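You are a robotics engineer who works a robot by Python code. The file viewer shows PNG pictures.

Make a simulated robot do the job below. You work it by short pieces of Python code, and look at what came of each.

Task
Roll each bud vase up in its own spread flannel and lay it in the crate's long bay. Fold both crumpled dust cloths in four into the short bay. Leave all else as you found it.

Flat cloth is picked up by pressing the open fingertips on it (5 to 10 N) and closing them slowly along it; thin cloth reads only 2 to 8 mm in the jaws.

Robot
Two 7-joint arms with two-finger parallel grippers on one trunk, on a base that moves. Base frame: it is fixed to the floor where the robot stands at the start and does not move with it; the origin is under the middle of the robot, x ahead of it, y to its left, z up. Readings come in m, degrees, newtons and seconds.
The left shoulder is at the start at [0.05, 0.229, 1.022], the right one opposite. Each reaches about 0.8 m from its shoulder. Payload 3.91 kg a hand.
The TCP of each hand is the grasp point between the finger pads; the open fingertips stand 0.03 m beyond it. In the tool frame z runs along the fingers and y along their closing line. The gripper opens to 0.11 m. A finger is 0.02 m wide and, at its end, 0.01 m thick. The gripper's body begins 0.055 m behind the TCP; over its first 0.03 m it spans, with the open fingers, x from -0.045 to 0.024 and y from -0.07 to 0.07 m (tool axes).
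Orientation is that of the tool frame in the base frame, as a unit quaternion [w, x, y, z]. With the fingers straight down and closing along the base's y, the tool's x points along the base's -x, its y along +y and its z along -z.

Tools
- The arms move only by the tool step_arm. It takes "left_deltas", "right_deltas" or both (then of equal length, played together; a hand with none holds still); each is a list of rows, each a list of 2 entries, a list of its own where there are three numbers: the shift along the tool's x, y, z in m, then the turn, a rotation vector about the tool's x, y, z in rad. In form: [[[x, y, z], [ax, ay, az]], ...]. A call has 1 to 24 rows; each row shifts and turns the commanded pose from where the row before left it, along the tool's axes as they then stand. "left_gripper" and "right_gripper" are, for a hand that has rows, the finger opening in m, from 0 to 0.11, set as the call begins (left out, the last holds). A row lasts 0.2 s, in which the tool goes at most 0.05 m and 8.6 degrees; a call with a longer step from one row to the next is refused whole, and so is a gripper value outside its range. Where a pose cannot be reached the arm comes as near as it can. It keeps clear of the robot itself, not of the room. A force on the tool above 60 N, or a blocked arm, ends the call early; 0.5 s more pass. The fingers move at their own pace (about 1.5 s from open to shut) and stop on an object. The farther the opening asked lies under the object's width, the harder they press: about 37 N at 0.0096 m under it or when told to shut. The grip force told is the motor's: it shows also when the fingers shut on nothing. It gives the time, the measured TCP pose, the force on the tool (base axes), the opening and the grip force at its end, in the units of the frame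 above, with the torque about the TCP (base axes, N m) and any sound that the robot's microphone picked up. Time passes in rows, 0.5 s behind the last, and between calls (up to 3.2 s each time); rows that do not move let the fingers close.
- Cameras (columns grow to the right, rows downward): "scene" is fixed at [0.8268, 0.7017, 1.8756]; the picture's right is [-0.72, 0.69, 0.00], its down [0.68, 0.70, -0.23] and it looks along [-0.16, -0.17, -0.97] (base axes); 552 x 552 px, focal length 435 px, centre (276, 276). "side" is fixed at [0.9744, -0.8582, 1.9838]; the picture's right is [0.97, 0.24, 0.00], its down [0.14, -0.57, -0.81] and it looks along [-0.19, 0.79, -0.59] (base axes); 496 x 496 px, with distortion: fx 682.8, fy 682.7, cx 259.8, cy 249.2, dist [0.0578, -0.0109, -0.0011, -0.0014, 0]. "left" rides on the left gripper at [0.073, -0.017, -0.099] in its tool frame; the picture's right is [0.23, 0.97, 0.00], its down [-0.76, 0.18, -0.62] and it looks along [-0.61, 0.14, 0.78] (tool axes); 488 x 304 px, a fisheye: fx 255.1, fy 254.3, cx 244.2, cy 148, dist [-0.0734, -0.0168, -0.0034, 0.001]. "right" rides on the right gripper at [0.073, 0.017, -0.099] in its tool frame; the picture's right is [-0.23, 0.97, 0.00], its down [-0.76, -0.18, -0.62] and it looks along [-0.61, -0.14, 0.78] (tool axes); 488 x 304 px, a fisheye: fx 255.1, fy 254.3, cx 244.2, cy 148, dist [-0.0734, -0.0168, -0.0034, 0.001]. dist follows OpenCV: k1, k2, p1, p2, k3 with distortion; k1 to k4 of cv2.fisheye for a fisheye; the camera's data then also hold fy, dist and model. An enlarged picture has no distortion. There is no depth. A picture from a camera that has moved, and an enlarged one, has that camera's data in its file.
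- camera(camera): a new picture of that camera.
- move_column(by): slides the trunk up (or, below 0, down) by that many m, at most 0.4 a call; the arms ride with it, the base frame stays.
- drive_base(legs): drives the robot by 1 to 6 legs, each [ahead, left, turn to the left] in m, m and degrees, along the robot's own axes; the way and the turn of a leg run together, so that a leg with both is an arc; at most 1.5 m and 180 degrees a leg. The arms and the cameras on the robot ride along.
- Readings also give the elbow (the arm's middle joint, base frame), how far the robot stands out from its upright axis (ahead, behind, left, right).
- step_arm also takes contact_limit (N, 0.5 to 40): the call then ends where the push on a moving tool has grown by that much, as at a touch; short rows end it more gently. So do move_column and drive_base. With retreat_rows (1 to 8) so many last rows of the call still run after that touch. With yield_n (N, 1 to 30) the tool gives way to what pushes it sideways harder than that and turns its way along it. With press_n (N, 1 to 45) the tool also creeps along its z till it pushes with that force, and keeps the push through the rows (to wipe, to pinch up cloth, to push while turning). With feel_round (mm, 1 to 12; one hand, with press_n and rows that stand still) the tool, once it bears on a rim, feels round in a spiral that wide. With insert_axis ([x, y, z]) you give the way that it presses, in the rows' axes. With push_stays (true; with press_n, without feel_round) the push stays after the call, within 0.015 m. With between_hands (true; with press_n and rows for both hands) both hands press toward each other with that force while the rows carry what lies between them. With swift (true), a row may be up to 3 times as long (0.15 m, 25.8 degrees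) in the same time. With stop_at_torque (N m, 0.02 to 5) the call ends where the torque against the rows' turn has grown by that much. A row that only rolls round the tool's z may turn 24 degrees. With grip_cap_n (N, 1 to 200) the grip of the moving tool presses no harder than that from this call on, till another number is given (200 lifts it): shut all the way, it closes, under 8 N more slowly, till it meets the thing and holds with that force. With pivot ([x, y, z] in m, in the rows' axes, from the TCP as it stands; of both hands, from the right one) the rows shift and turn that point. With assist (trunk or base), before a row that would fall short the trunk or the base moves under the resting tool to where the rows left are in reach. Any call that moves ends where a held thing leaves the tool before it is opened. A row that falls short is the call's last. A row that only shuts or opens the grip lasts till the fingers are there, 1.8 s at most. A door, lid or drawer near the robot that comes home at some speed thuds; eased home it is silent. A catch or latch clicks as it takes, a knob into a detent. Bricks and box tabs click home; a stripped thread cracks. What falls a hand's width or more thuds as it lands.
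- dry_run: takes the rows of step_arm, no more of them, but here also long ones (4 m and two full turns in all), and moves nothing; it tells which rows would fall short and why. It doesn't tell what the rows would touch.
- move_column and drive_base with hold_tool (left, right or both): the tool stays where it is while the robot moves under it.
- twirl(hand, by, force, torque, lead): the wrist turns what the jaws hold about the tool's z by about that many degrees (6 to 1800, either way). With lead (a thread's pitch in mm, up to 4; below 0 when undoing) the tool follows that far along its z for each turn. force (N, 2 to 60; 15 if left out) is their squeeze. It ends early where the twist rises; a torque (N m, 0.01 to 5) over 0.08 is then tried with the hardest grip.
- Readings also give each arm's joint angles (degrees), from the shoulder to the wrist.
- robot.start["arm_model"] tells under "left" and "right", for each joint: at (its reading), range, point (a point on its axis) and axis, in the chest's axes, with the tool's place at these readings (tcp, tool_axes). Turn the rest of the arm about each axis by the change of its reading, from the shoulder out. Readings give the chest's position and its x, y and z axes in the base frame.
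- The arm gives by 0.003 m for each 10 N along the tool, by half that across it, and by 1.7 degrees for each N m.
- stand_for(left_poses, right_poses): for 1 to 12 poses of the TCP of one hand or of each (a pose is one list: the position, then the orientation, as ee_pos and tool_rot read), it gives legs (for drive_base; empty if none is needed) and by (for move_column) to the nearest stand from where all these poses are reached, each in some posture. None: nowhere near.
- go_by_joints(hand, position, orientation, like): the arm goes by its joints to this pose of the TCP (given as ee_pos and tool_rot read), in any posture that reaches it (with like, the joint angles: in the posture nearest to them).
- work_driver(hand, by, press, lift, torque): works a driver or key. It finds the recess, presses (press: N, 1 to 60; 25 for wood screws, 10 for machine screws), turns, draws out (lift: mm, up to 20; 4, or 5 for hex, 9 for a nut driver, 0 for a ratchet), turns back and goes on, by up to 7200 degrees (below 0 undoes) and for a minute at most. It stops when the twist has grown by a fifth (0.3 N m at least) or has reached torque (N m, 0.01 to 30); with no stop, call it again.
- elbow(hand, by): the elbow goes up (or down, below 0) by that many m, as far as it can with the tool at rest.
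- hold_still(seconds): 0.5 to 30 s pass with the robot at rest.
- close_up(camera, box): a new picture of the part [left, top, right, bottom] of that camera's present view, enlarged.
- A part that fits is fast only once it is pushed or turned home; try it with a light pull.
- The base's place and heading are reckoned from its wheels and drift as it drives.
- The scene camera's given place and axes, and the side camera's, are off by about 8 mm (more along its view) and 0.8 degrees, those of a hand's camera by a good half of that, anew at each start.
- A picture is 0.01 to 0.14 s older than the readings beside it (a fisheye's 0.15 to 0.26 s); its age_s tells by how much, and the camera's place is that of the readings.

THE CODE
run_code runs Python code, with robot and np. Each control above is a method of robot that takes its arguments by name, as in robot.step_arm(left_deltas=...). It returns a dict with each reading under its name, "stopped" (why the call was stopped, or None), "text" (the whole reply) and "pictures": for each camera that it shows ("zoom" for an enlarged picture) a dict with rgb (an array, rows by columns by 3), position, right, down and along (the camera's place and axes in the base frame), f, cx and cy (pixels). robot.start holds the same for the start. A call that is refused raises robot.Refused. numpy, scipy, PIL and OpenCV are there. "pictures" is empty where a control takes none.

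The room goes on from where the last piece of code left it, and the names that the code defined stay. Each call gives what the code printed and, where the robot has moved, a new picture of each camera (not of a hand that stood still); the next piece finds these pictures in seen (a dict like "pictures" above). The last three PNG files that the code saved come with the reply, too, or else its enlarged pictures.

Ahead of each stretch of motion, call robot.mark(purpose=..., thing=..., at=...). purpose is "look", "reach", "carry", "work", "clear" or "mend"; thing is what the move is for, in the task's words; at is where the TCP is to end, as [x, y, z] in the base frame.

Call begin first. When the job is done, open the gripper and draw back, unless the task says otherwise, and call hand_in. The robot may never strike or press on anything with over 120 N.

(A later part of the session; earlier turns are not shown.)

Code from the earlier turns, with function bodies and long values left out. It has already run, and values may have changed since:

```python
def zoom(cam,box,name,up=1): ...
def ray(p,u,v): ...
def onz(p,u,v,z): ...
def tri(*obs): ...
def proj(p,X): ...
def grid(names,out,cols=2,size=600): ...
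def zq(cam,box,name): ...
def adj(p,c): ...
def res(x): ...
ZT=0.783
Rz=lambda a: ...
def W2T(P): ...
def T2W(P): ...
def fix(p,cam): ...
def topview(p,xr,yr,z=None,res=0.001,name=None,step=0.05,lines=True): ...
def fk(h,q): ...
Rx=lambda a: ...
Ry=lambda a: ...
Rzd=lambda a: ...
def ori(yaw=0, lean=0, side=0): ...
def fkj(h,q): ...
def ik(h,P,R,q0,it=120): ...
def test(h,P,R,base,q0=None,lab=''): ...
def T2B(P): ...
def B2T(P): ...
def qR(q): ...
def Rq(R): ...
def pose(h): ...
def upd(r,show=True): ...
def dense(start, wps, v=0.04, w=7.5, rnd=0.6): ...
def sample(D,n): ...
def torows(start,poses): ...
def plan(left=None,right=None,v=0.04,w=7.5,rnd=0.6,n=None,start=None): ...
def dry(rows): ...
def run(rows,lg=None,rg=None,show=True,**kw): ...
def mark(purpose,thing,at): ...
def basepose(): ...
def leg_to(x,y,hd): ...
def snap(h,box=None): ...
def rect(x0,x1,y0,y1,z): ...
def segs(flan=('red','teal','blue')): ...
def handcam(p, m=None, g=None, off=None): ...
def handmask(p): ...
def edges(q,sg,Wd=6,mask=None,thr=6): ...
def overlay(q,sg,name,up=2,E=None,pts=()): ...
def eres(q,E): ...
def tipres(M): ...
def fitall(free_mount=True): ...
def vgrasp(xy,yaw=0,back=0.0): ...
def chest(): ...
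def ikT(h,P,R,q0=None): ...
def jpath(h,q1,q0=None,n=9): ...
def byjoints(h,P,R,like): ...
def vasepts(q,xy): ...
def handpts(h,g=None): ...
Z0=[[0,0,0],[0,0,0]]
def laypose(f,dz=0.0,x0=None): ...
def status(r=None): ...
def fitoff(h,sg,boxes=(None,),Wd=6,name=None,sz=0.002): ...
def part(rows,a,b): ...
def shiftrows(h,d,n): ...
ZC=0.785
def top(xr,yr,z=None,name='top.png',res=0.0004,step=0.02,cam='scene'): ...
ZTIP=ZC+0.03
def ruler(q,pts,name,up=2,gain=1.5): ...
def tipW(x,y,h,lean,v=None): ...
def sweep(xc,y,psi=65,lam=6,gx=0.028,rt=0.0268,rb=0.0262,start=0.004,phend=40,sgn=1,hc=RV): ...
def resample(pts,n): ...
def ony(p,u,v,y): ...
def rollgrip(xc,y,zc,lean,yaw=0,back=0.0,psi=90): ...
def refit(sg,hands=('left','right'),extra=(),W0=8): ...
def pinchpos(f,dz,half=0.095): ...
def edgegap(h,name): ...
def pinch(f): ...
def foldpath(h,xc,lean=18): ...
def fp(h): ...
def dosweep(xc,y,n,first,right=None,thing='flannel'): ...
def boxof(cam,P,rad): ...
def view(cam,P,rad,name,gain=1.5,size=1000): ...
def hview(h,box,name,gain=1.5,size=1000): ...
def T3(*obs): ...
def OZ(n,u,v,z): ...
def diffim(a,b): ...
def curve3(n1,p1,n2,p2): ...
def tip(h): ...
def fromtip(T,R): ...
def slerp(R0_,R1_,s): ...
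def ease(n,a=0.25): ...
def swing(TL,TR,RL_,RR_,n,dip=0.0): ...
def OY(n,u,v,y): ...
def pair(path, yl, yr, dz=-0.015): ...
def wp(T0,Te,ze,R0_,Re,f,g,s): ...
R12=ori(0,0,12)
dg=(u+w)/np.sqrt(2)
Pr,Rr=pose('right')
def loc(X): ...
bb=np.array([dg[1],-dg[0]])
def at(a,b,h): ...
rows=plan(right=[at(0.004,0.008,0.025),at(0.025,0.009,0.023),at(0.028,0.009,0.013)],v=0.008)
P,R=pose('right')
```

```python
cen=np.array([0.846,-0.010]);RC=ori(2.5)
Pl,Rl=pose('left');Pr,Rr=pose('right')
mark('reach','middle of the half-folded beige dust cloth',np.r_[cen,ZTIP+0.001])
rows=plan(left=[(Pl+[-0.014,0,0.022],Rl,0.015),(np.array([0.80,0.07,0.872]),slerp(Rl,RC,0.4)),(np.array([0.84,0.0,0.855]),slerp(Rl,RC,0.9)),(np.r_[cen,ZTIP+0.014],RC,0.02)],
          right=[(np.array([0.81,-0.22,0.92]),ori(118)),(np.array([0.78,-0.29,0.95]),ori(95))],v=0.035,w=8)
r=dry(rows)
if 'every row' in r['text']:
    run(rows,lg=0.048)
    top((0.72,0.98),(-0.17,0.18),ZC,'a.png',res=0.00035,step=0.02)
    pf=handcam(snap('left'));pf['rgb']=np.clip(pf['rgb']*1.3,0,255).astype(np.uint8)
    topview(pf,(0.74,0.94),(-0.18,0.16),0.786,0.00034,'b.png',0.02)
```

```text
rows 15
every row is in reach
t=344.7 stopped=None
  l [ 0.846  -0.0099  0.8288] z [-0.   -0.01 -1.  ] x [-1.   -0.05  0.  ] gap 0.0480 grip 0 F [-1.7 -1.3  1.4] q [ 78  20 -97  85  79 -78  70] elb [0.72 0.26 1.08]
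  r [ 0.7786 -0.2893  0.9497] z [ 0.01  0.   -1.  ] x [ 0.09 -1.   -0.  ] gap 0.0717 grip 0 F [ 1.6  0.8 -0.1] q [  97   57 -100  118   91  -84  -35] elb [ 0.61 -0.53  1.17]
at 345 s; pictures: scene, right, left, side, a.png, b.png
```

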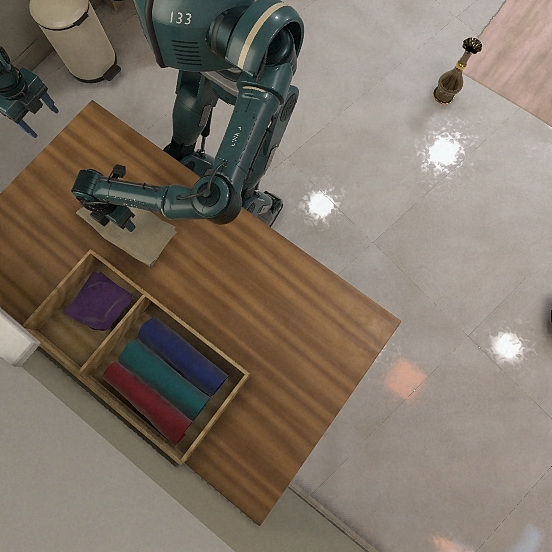

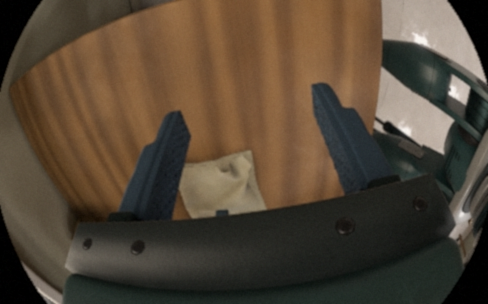

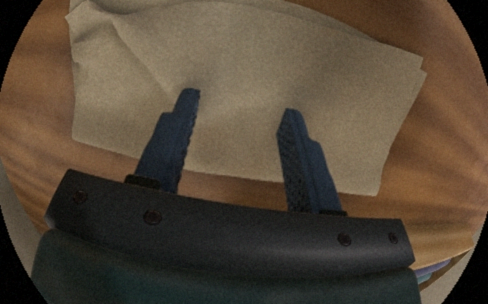

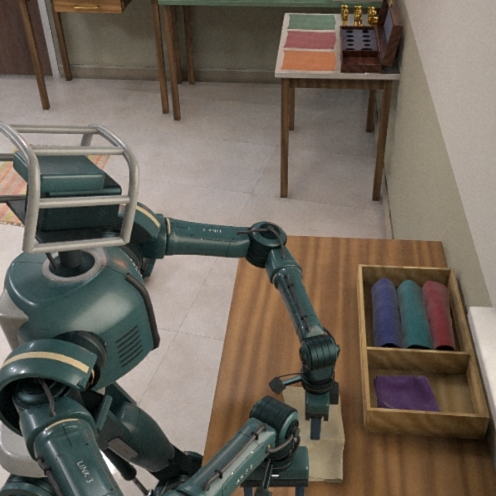

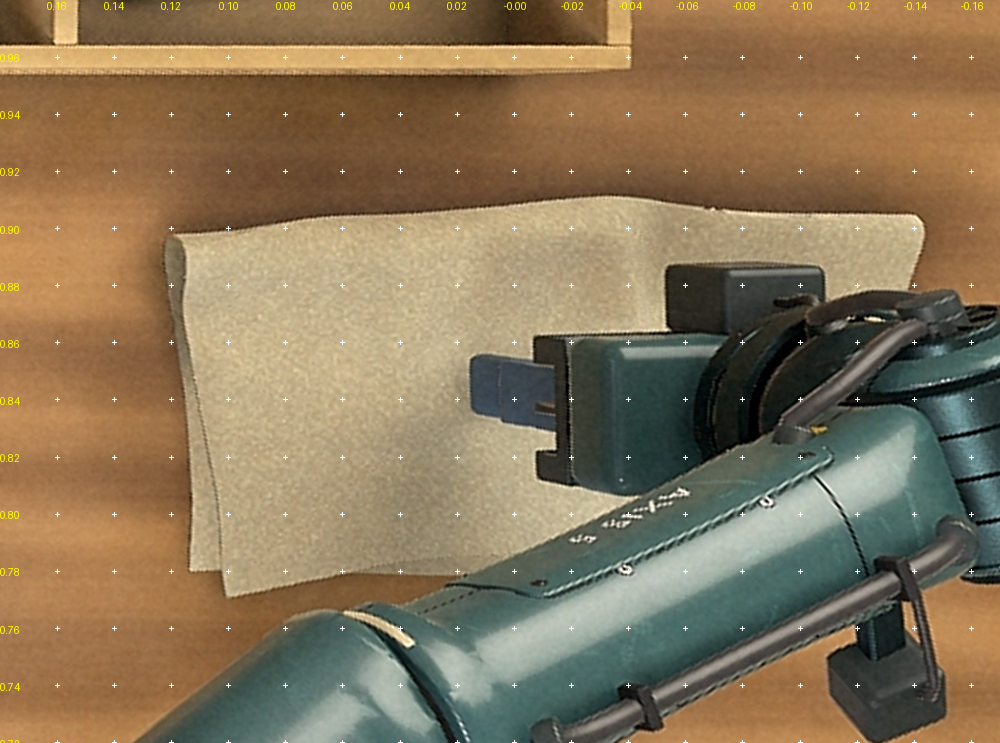

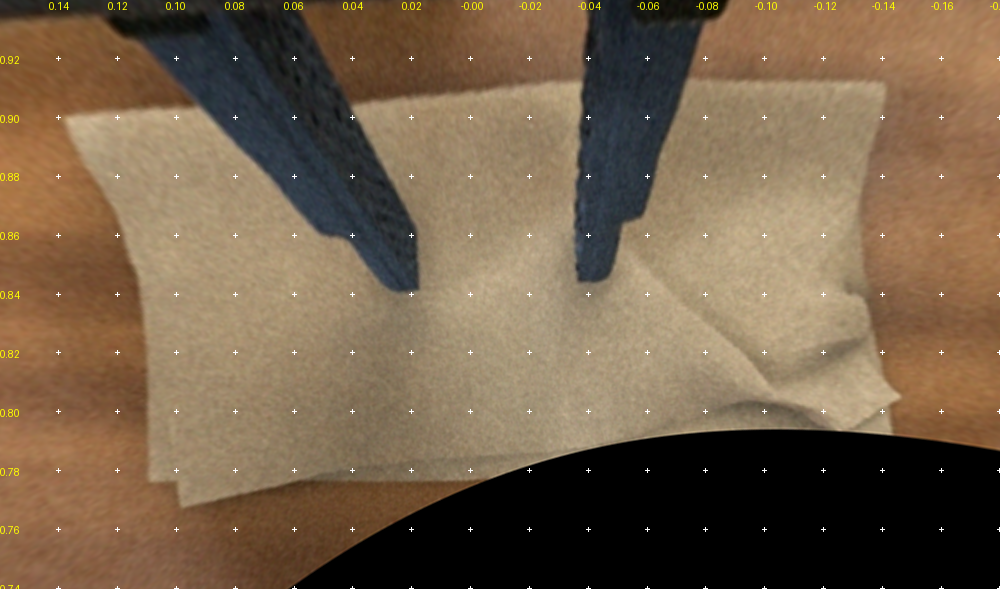

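```python
run({'left':shiftrows('left',[0,0,-0.0122],3)+[Z0]*3},lg=0.048,press_n=8)
run({'left':[Z0]*7},lg=0.0,press_n=8,grip_cap_n=25)
top((0.72,0.98),(-0.17,0.18),ZC,'a.png',res=0.00035,step=0.02)
p=hview('left',[92,0,396,304],'lh',gain=1.3);view('side',[0.84,-0.02,0.79],0.13,'sd',gain=1.2)
```

```text
t=346.1 stopped=None
  l [ 0.8465 -0.0101  0.8154] z [ 0.   -0.01 -1.  ] x [-1.   -0.05 -0.  ] gap 0.0480 grip 1 F [-2.8 -1.   6.4] q [ 76  19 -97  84  78 -77  70] elb [0.72 0.26 1.08]
  r [ 0.7786 -0.2891  0.9497] z [ 0.01  0.   -1.  ] x [ 0.09 -1.   -0.  ] gap 0.0717 grip 0 F [ 1.6  1.  -0.2] q [  97   57 -100  117   91  -84  -35] elb [ 0.61 -0.53  1.17]
t=349.3 stopped=None
  l [ 0.8467 -0.0102  0.8153] z [ 0.01 -0.01 -1.  ] x [-1.   -0.05 -0.01] gap 0.0032 grip 22 F [-1.7 -1.4  7.6] q [ 76  20 -97  84  78 -77  70] elb [0.72 0.26 1.08]
  r [ 0.7785 -0.2892  0.9498] z [ 0.01  0.   -1.  ] x [ 0.09 -1.   -0.  ] gap 0.0717 grip 0 F [2.1 0.8 0.2] q [  97   57 -100  117   91  -84  -35] elb [ 0.61 -0.53  1.17]
at 349 s; pictures: scene, left, side, a.png, lh.png, sd.png
```

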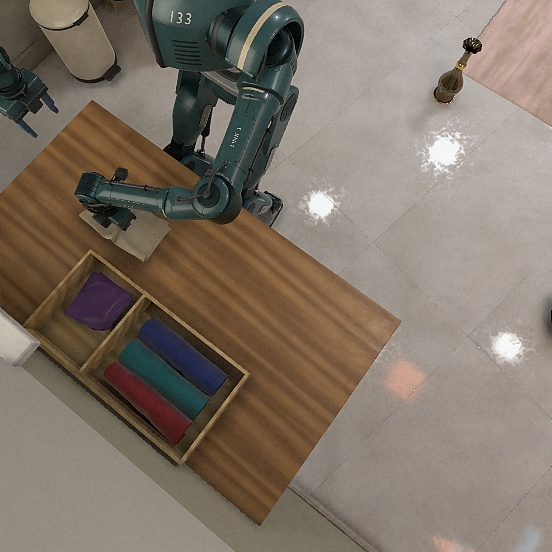

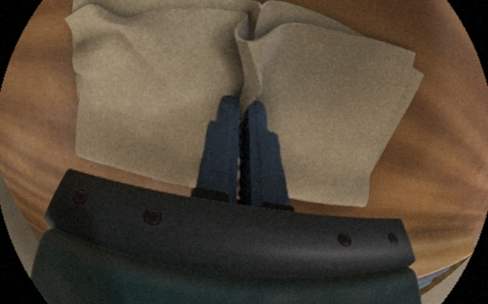

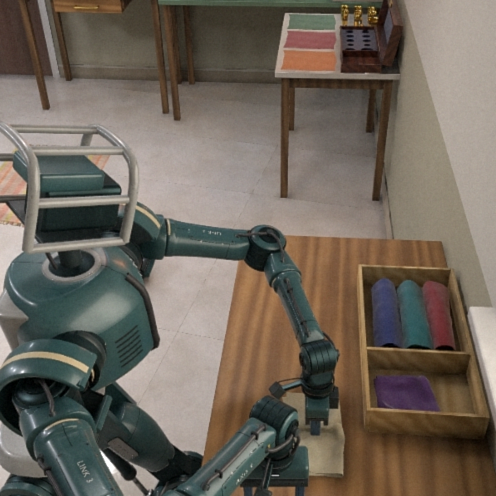

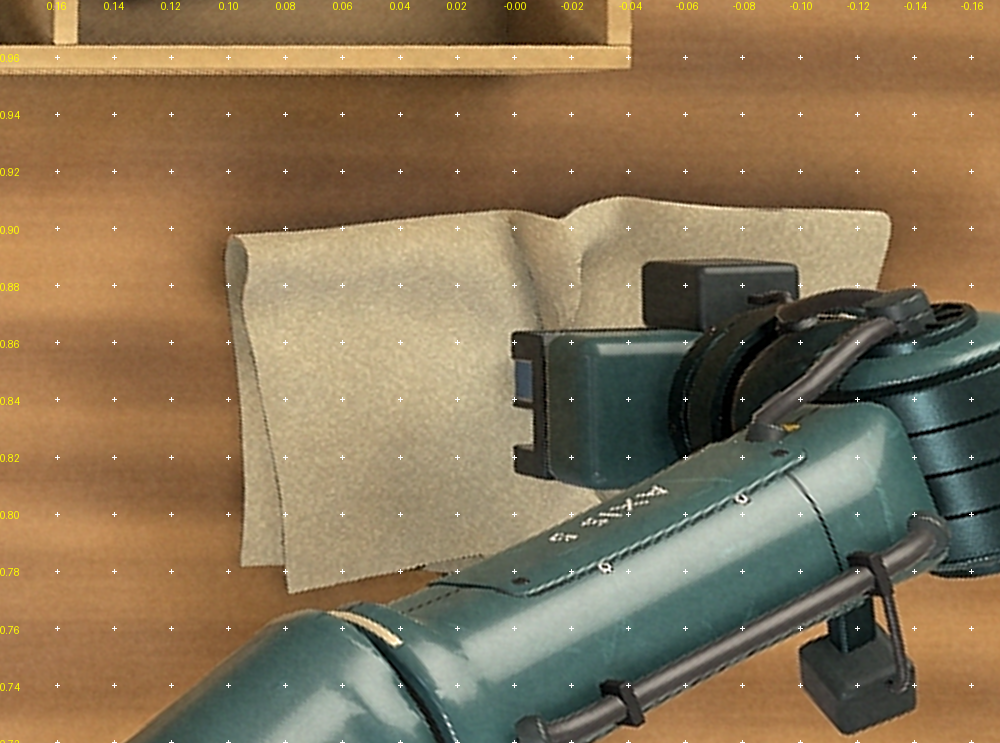

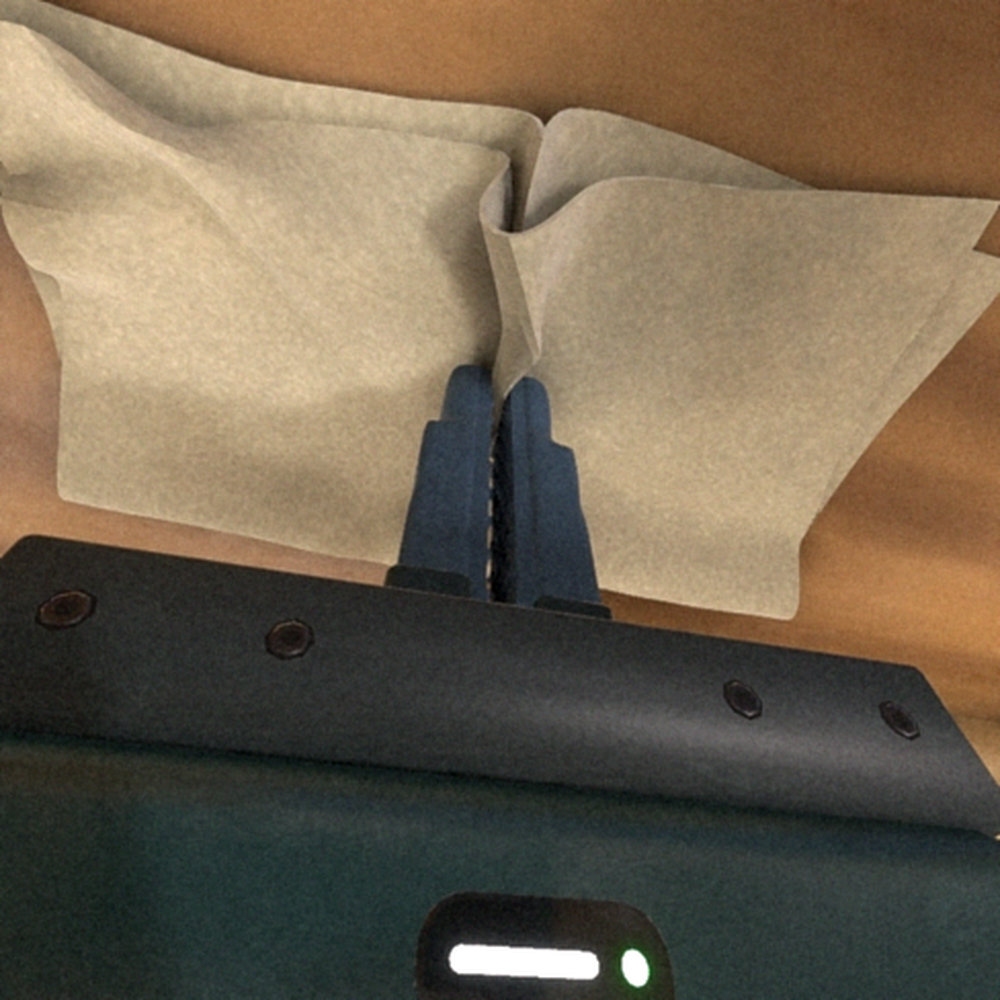

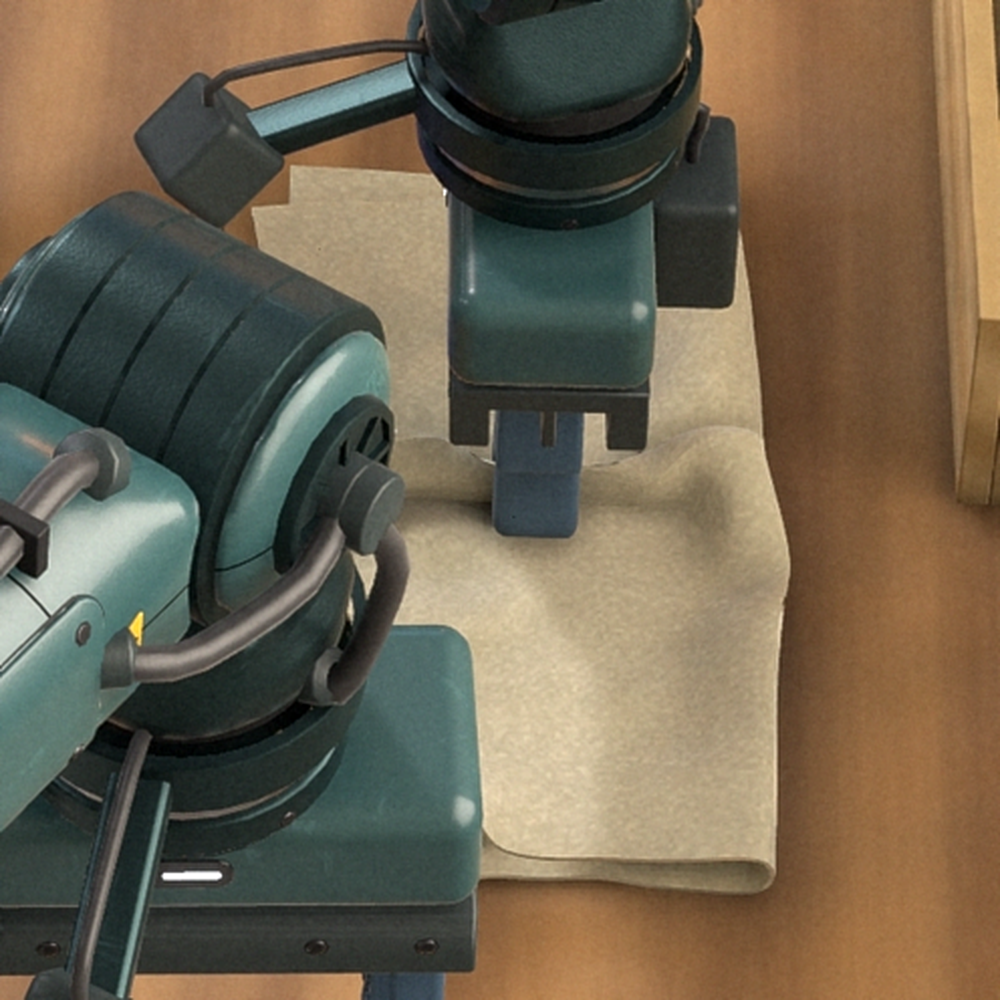

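```python
Pl,Rl=pose('left')
mark('work','beige dust cloth',fromtip([0.87,-0.02,0.978],ori(0))[0])
rows=plan(left=[(Pl+[0,0,0.03],Rl,0.008),(Pl+[0,0,0.11],Rl,0.014),fromtip([0.87,-0.02,0.978],ori(0))+(0.018,)],v=0.012)
run(rows)
view('scene',[0.87,-0.02,0.92],0.12,'sc',gain=1.2);hview('left',[130,0,360,230],'lh',gain=1.3);view('side',[0.87,-0.02,0.92],0.1,'sd',gain=1.2)
```

```text
t=353.2 stopped=None
  l [ 0.871  -0.0199  1.0051] z [-0.  0. -1.] x [-1. -0.  0.] gap 0.0032 grip 23 F [-2.  -1.3  1.2] q [ 93  18 -86  82  92 -95  65] elb [0.73 0.25 1.17]
  r [ 0.7789 -0.2892  0.9497] z [ 0.01  0.   -1.  ] x [ 0.09 -1.   -0.  ] gap 0.0717 grip 0 F [1.7 0.6 0. ] q [  96   57 -100  117   91  -84  -35] elb [ 0.61 -0.53  1.17]
at 355 s; pictures: scene, left, side, sc.png, lh.png, sd.png
```

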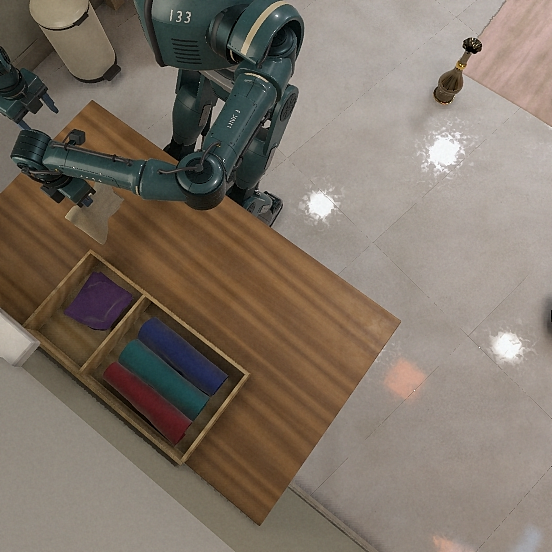

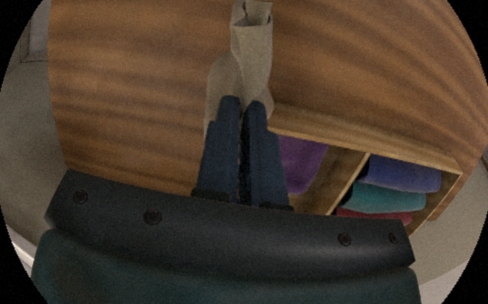

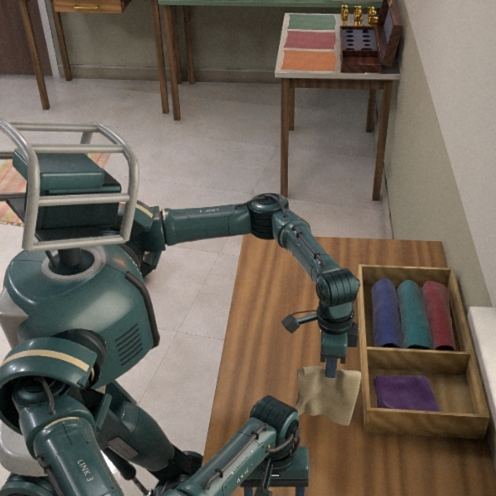

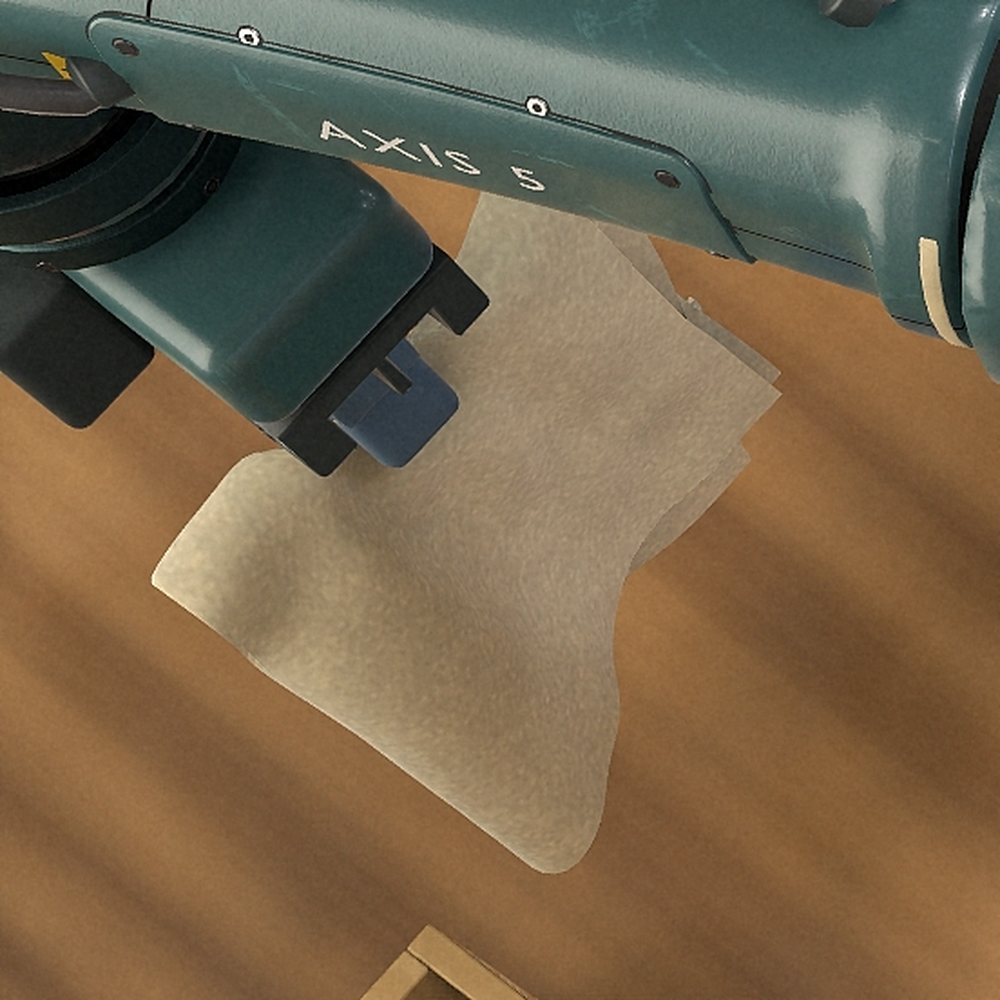

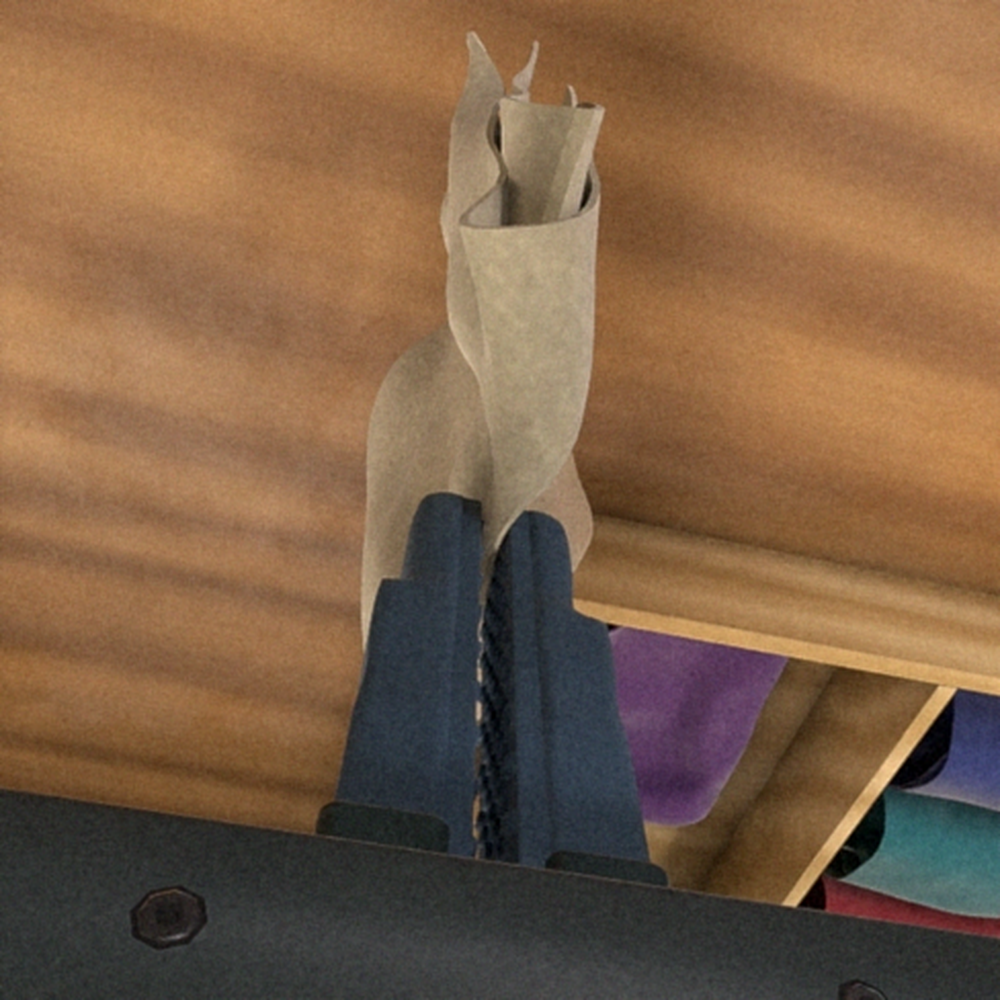

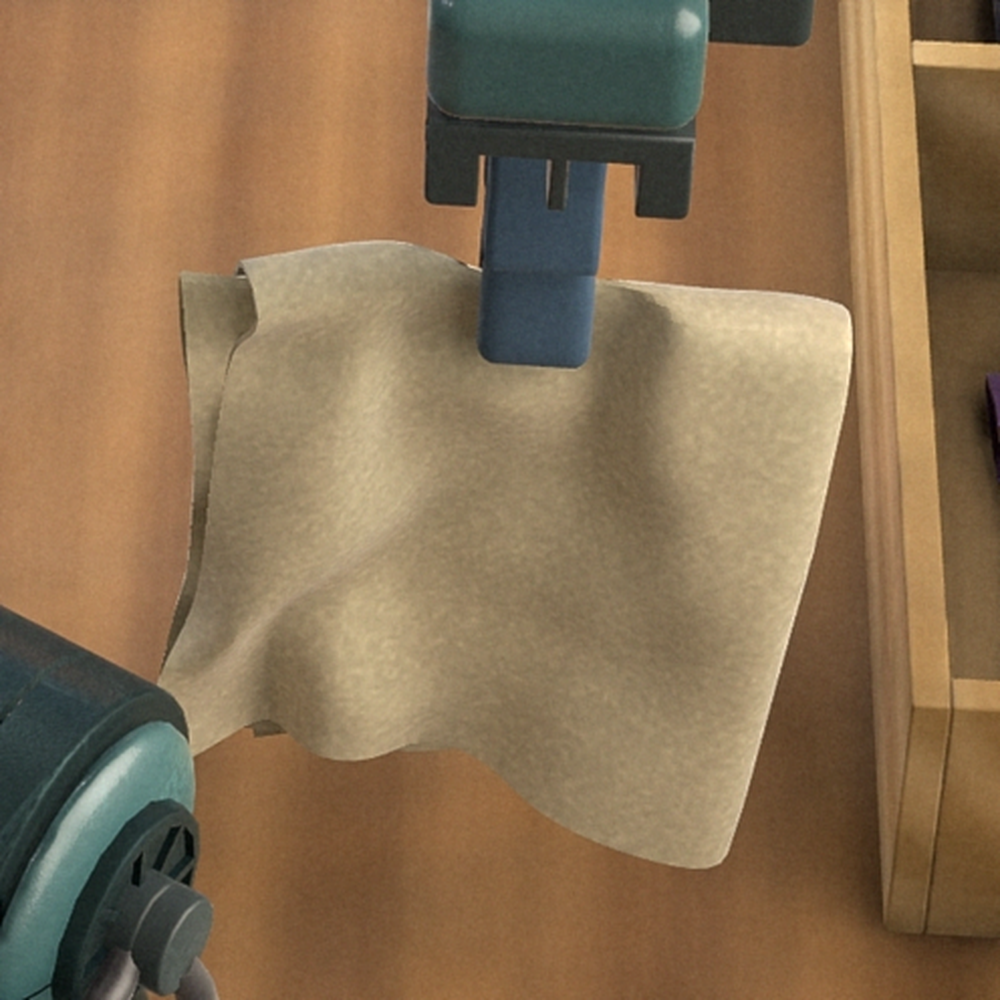

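```python
XB=1.051
mark('carry','folded beige dust cloth',fromtip([XB,0.128,0.815],R12)[0])
r=upd(robot.drive_base(legs=[leg_to(0.449,-0.062,-0.4)]))
print(basepose())
pf=handcam(snap('left'));pf['rgb']=np.clip(pf['rgb']*1.8,0,255).astype(np.uint8)
topview(pf,(0.92,1.22),(-0.06,0.30),0.85,0.0004,'a.png',0.02)
W_=[fromtip([1.02,-0.054,0.972],ori(0))+(0.02,),fromtip([XB,-0.058,0.922],ori(0))+(0.018,),fromtip([XB,-0.02,0.900],ori(0,0,3))+(0.012,),
    fromtip([XB,0.03,0.878],ori(0,0,7))+(0.012,),fromtip([XB,0.083,0.856],ori(0,0,10))+(0.010,),fromtip([XB,0.114,0.836],ori(0,0,12))+(0.008,)]
rows=plan(left=W_,v=0.012)
r=dry(rows)
```

```text
t=356.7 stopped=None
  l [ 0.948  -0.0265  1.0041] z [-0.01  0.   -1.  ] x [-1.   -0.    0.01] gap 0.0032 grip 23 F [-1.4 -1.5  1.2] q [ 93  18 -86  82  92 -95  65] elb [0.8  0.24 1.17]
  r [ 0.8559 -0.2963  0.9496] z [ 0.  0. -1.] x [ 0.08 -1.   -0.  ] gap 0.0717 grip 0 F [2.1 0.8 0.1] q [  96   57 -100  117   91  -84  -35] elb [ 0.69 -0.54  1.17]
(np.float64(0.4530761470055714), np.float64(-0.059575534676352085), np.float64(-0.2697198204957516))
rows 29
every row is in reach
at 358 s; pictures: scene, right, left, side, a.png
```

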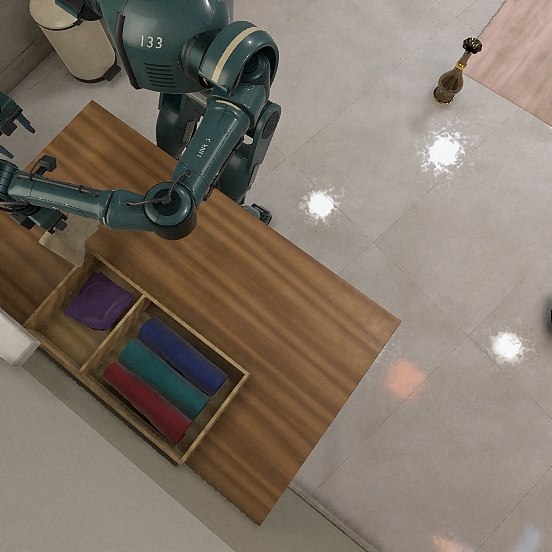

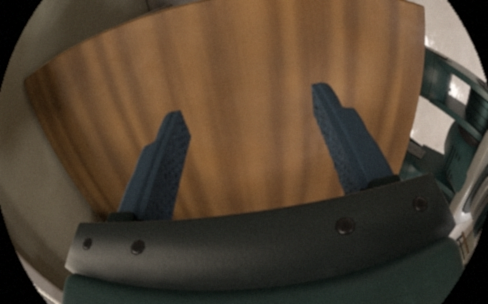

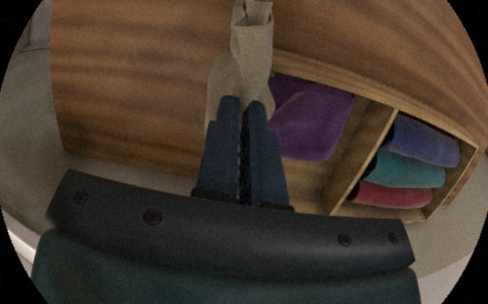

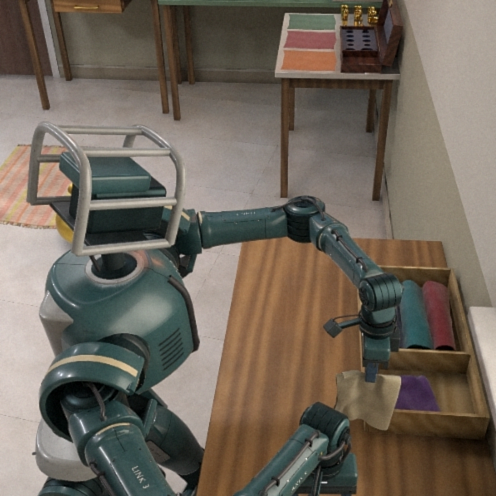

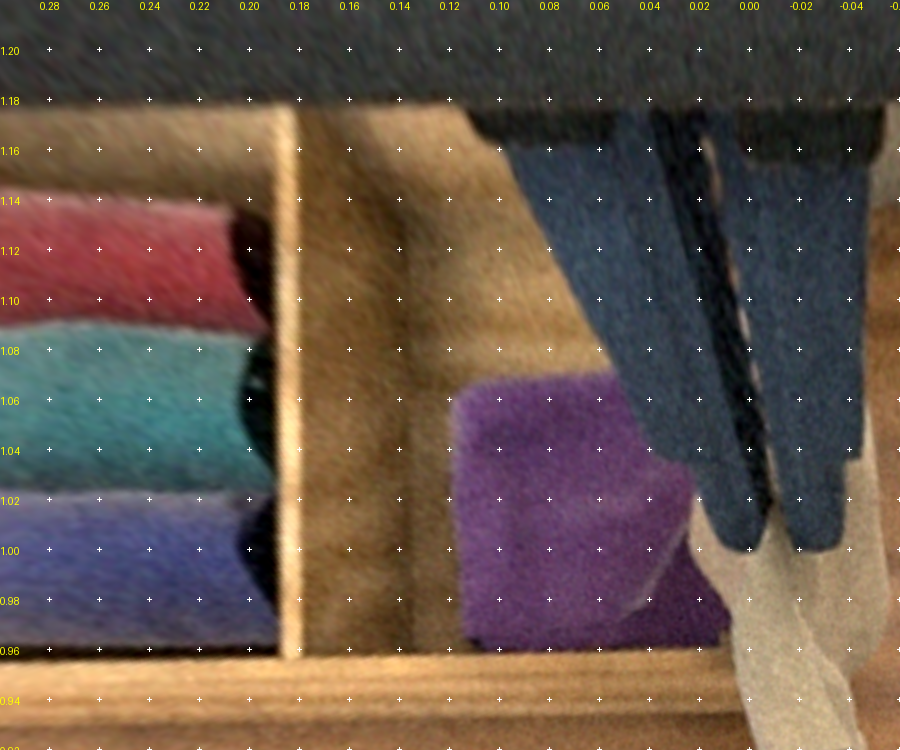

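```python
rows=plan(left=W_,v=0.012)
run(rows)
view('side',[XB,0.07,0.83],0.12,'sd',gain=1.3);hview('left',[60,0,364,304],'lh',gain=1.3);view('scene',[XB,0.07,0.83],0.12,'sc',gain=1.3)
```

```text
t=364.4 stopped=None
  l [1.0515 0.1206 0.8657] z [ 0.   -0.21 -0.98] x [-1. -0. -0.] gap 0.0032 grip 23 F [-2.2 -1.2  1.3] q [ 78  28 -85  56  92 -78  27] elb [0.78 0.29 1.09]
  r [ 0.856  -0.2963  0.9497] z [ 0.  0. -1.] x [ 0.08 -1.   -0.  ] gap 0.0717 grip 0 F [1.8 0.9 0. ] q [ 97  57 -99 117  92 -85 -35] elb [ 0.68 -0.54  1.17]
at 364 s; pictures: scene, left, side, sd.png, lh.png, sc.png
```

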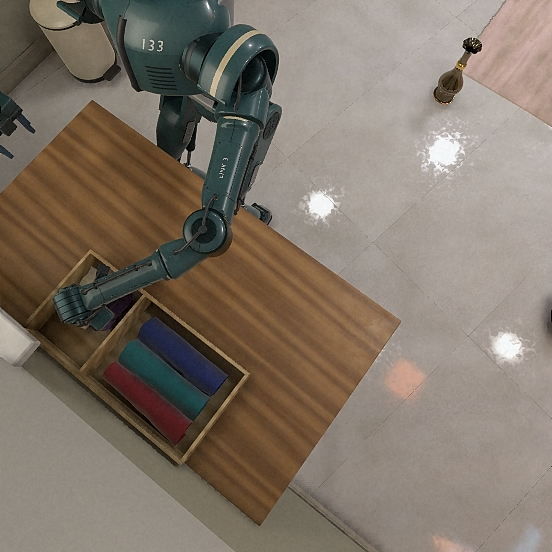

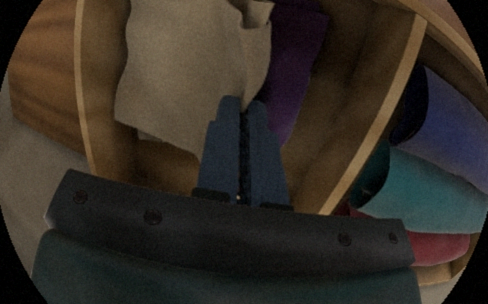

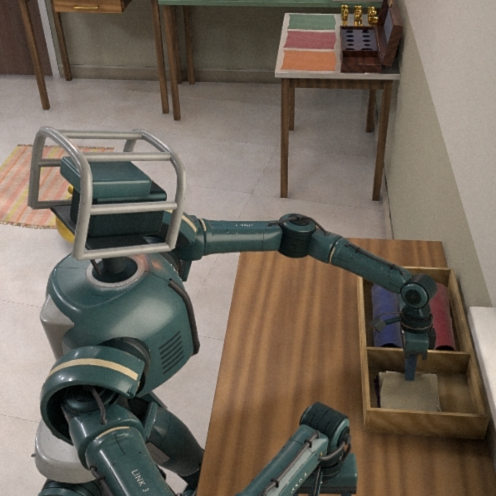

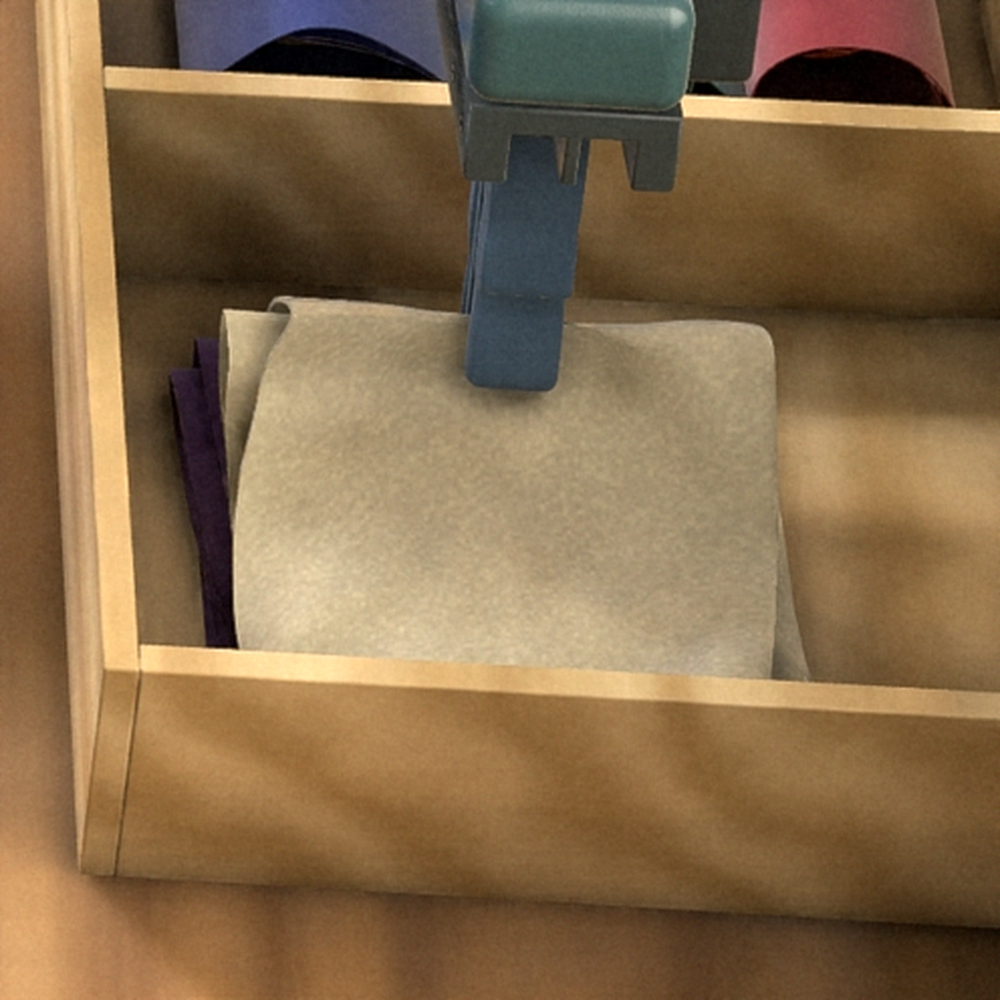

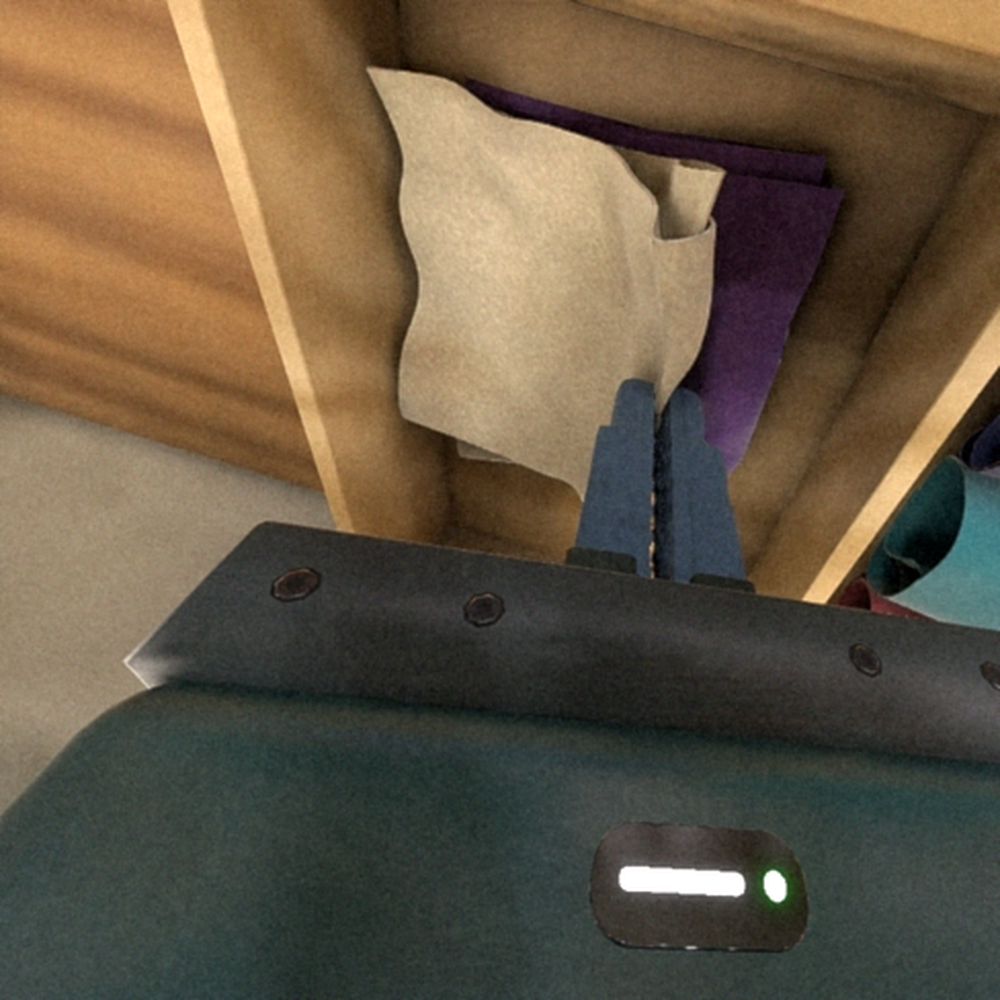

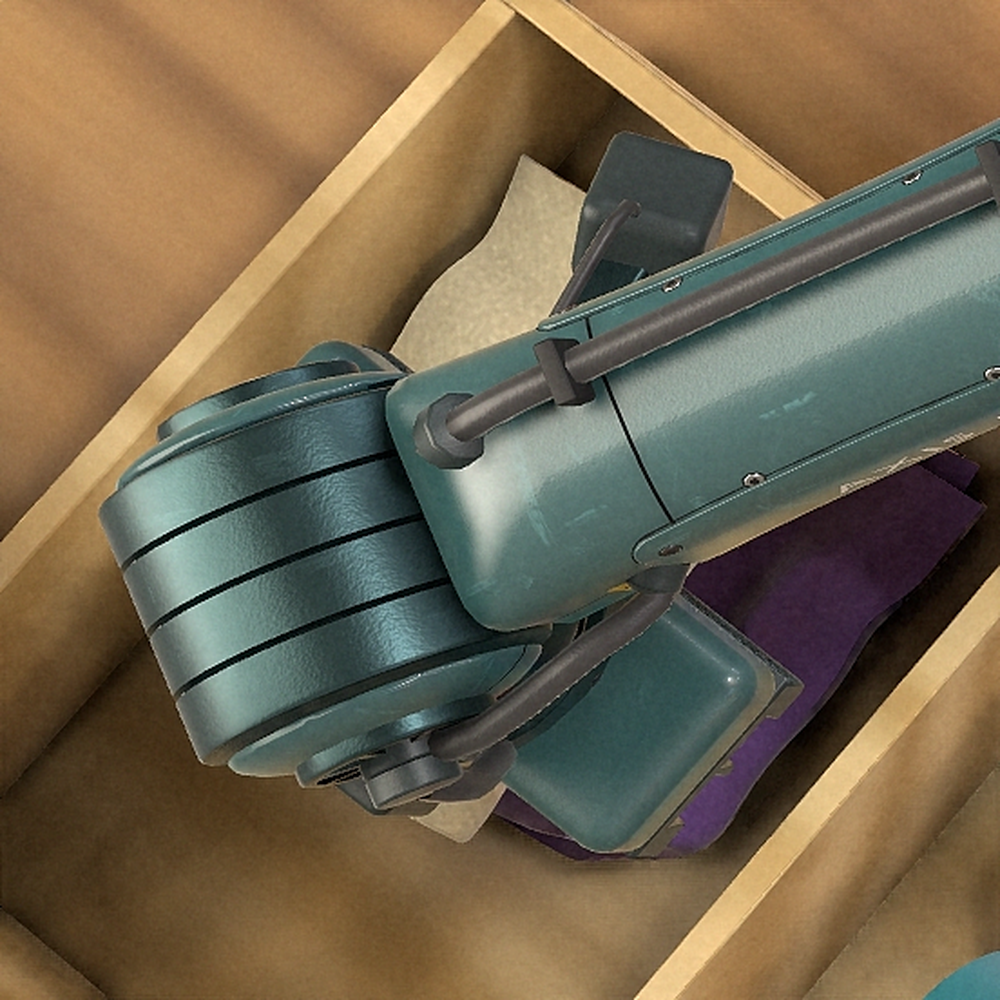

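```python
mark('carry','folded beige dust cloth',fromtip([XB,0.131,0.813],R12)[0])
run(plan(left=[fromtip([XB,0.128,0.825],R12),fromtip([XB,0.131,0.813],R12)],v=0.007))
hview('left',[100,0,330,230],'lh',gain=1.3);view('side',[XB,0.07,0.83],0.12,'sd',gain=1.3)
```

```text
t=366.3 stopped=None
  l [1.0513 0.1368 0.8422] z [-0.   -0.21 -0.98] x [-1. -0.  0.] gap 0.0032 grip 23 F [-2.2 -1.4  1.5] q [ 76  28 -85  54  92 -76  24] elb [0.78 0.29 1.08]
  r [ 0.856  -0.2964  0.9498] z [ 0.  0. -1.] x [ 0.08 -1.   -0.  ] gap 0.0717 grip 0 F [ 2.1  0.8 -0.1] q [ 97  57 -99 117  92 -85 -35] elb [ 0.68 -0.54  1.17]
at 366 s; pictures: scene, left, side, lh.png, sd.png
```

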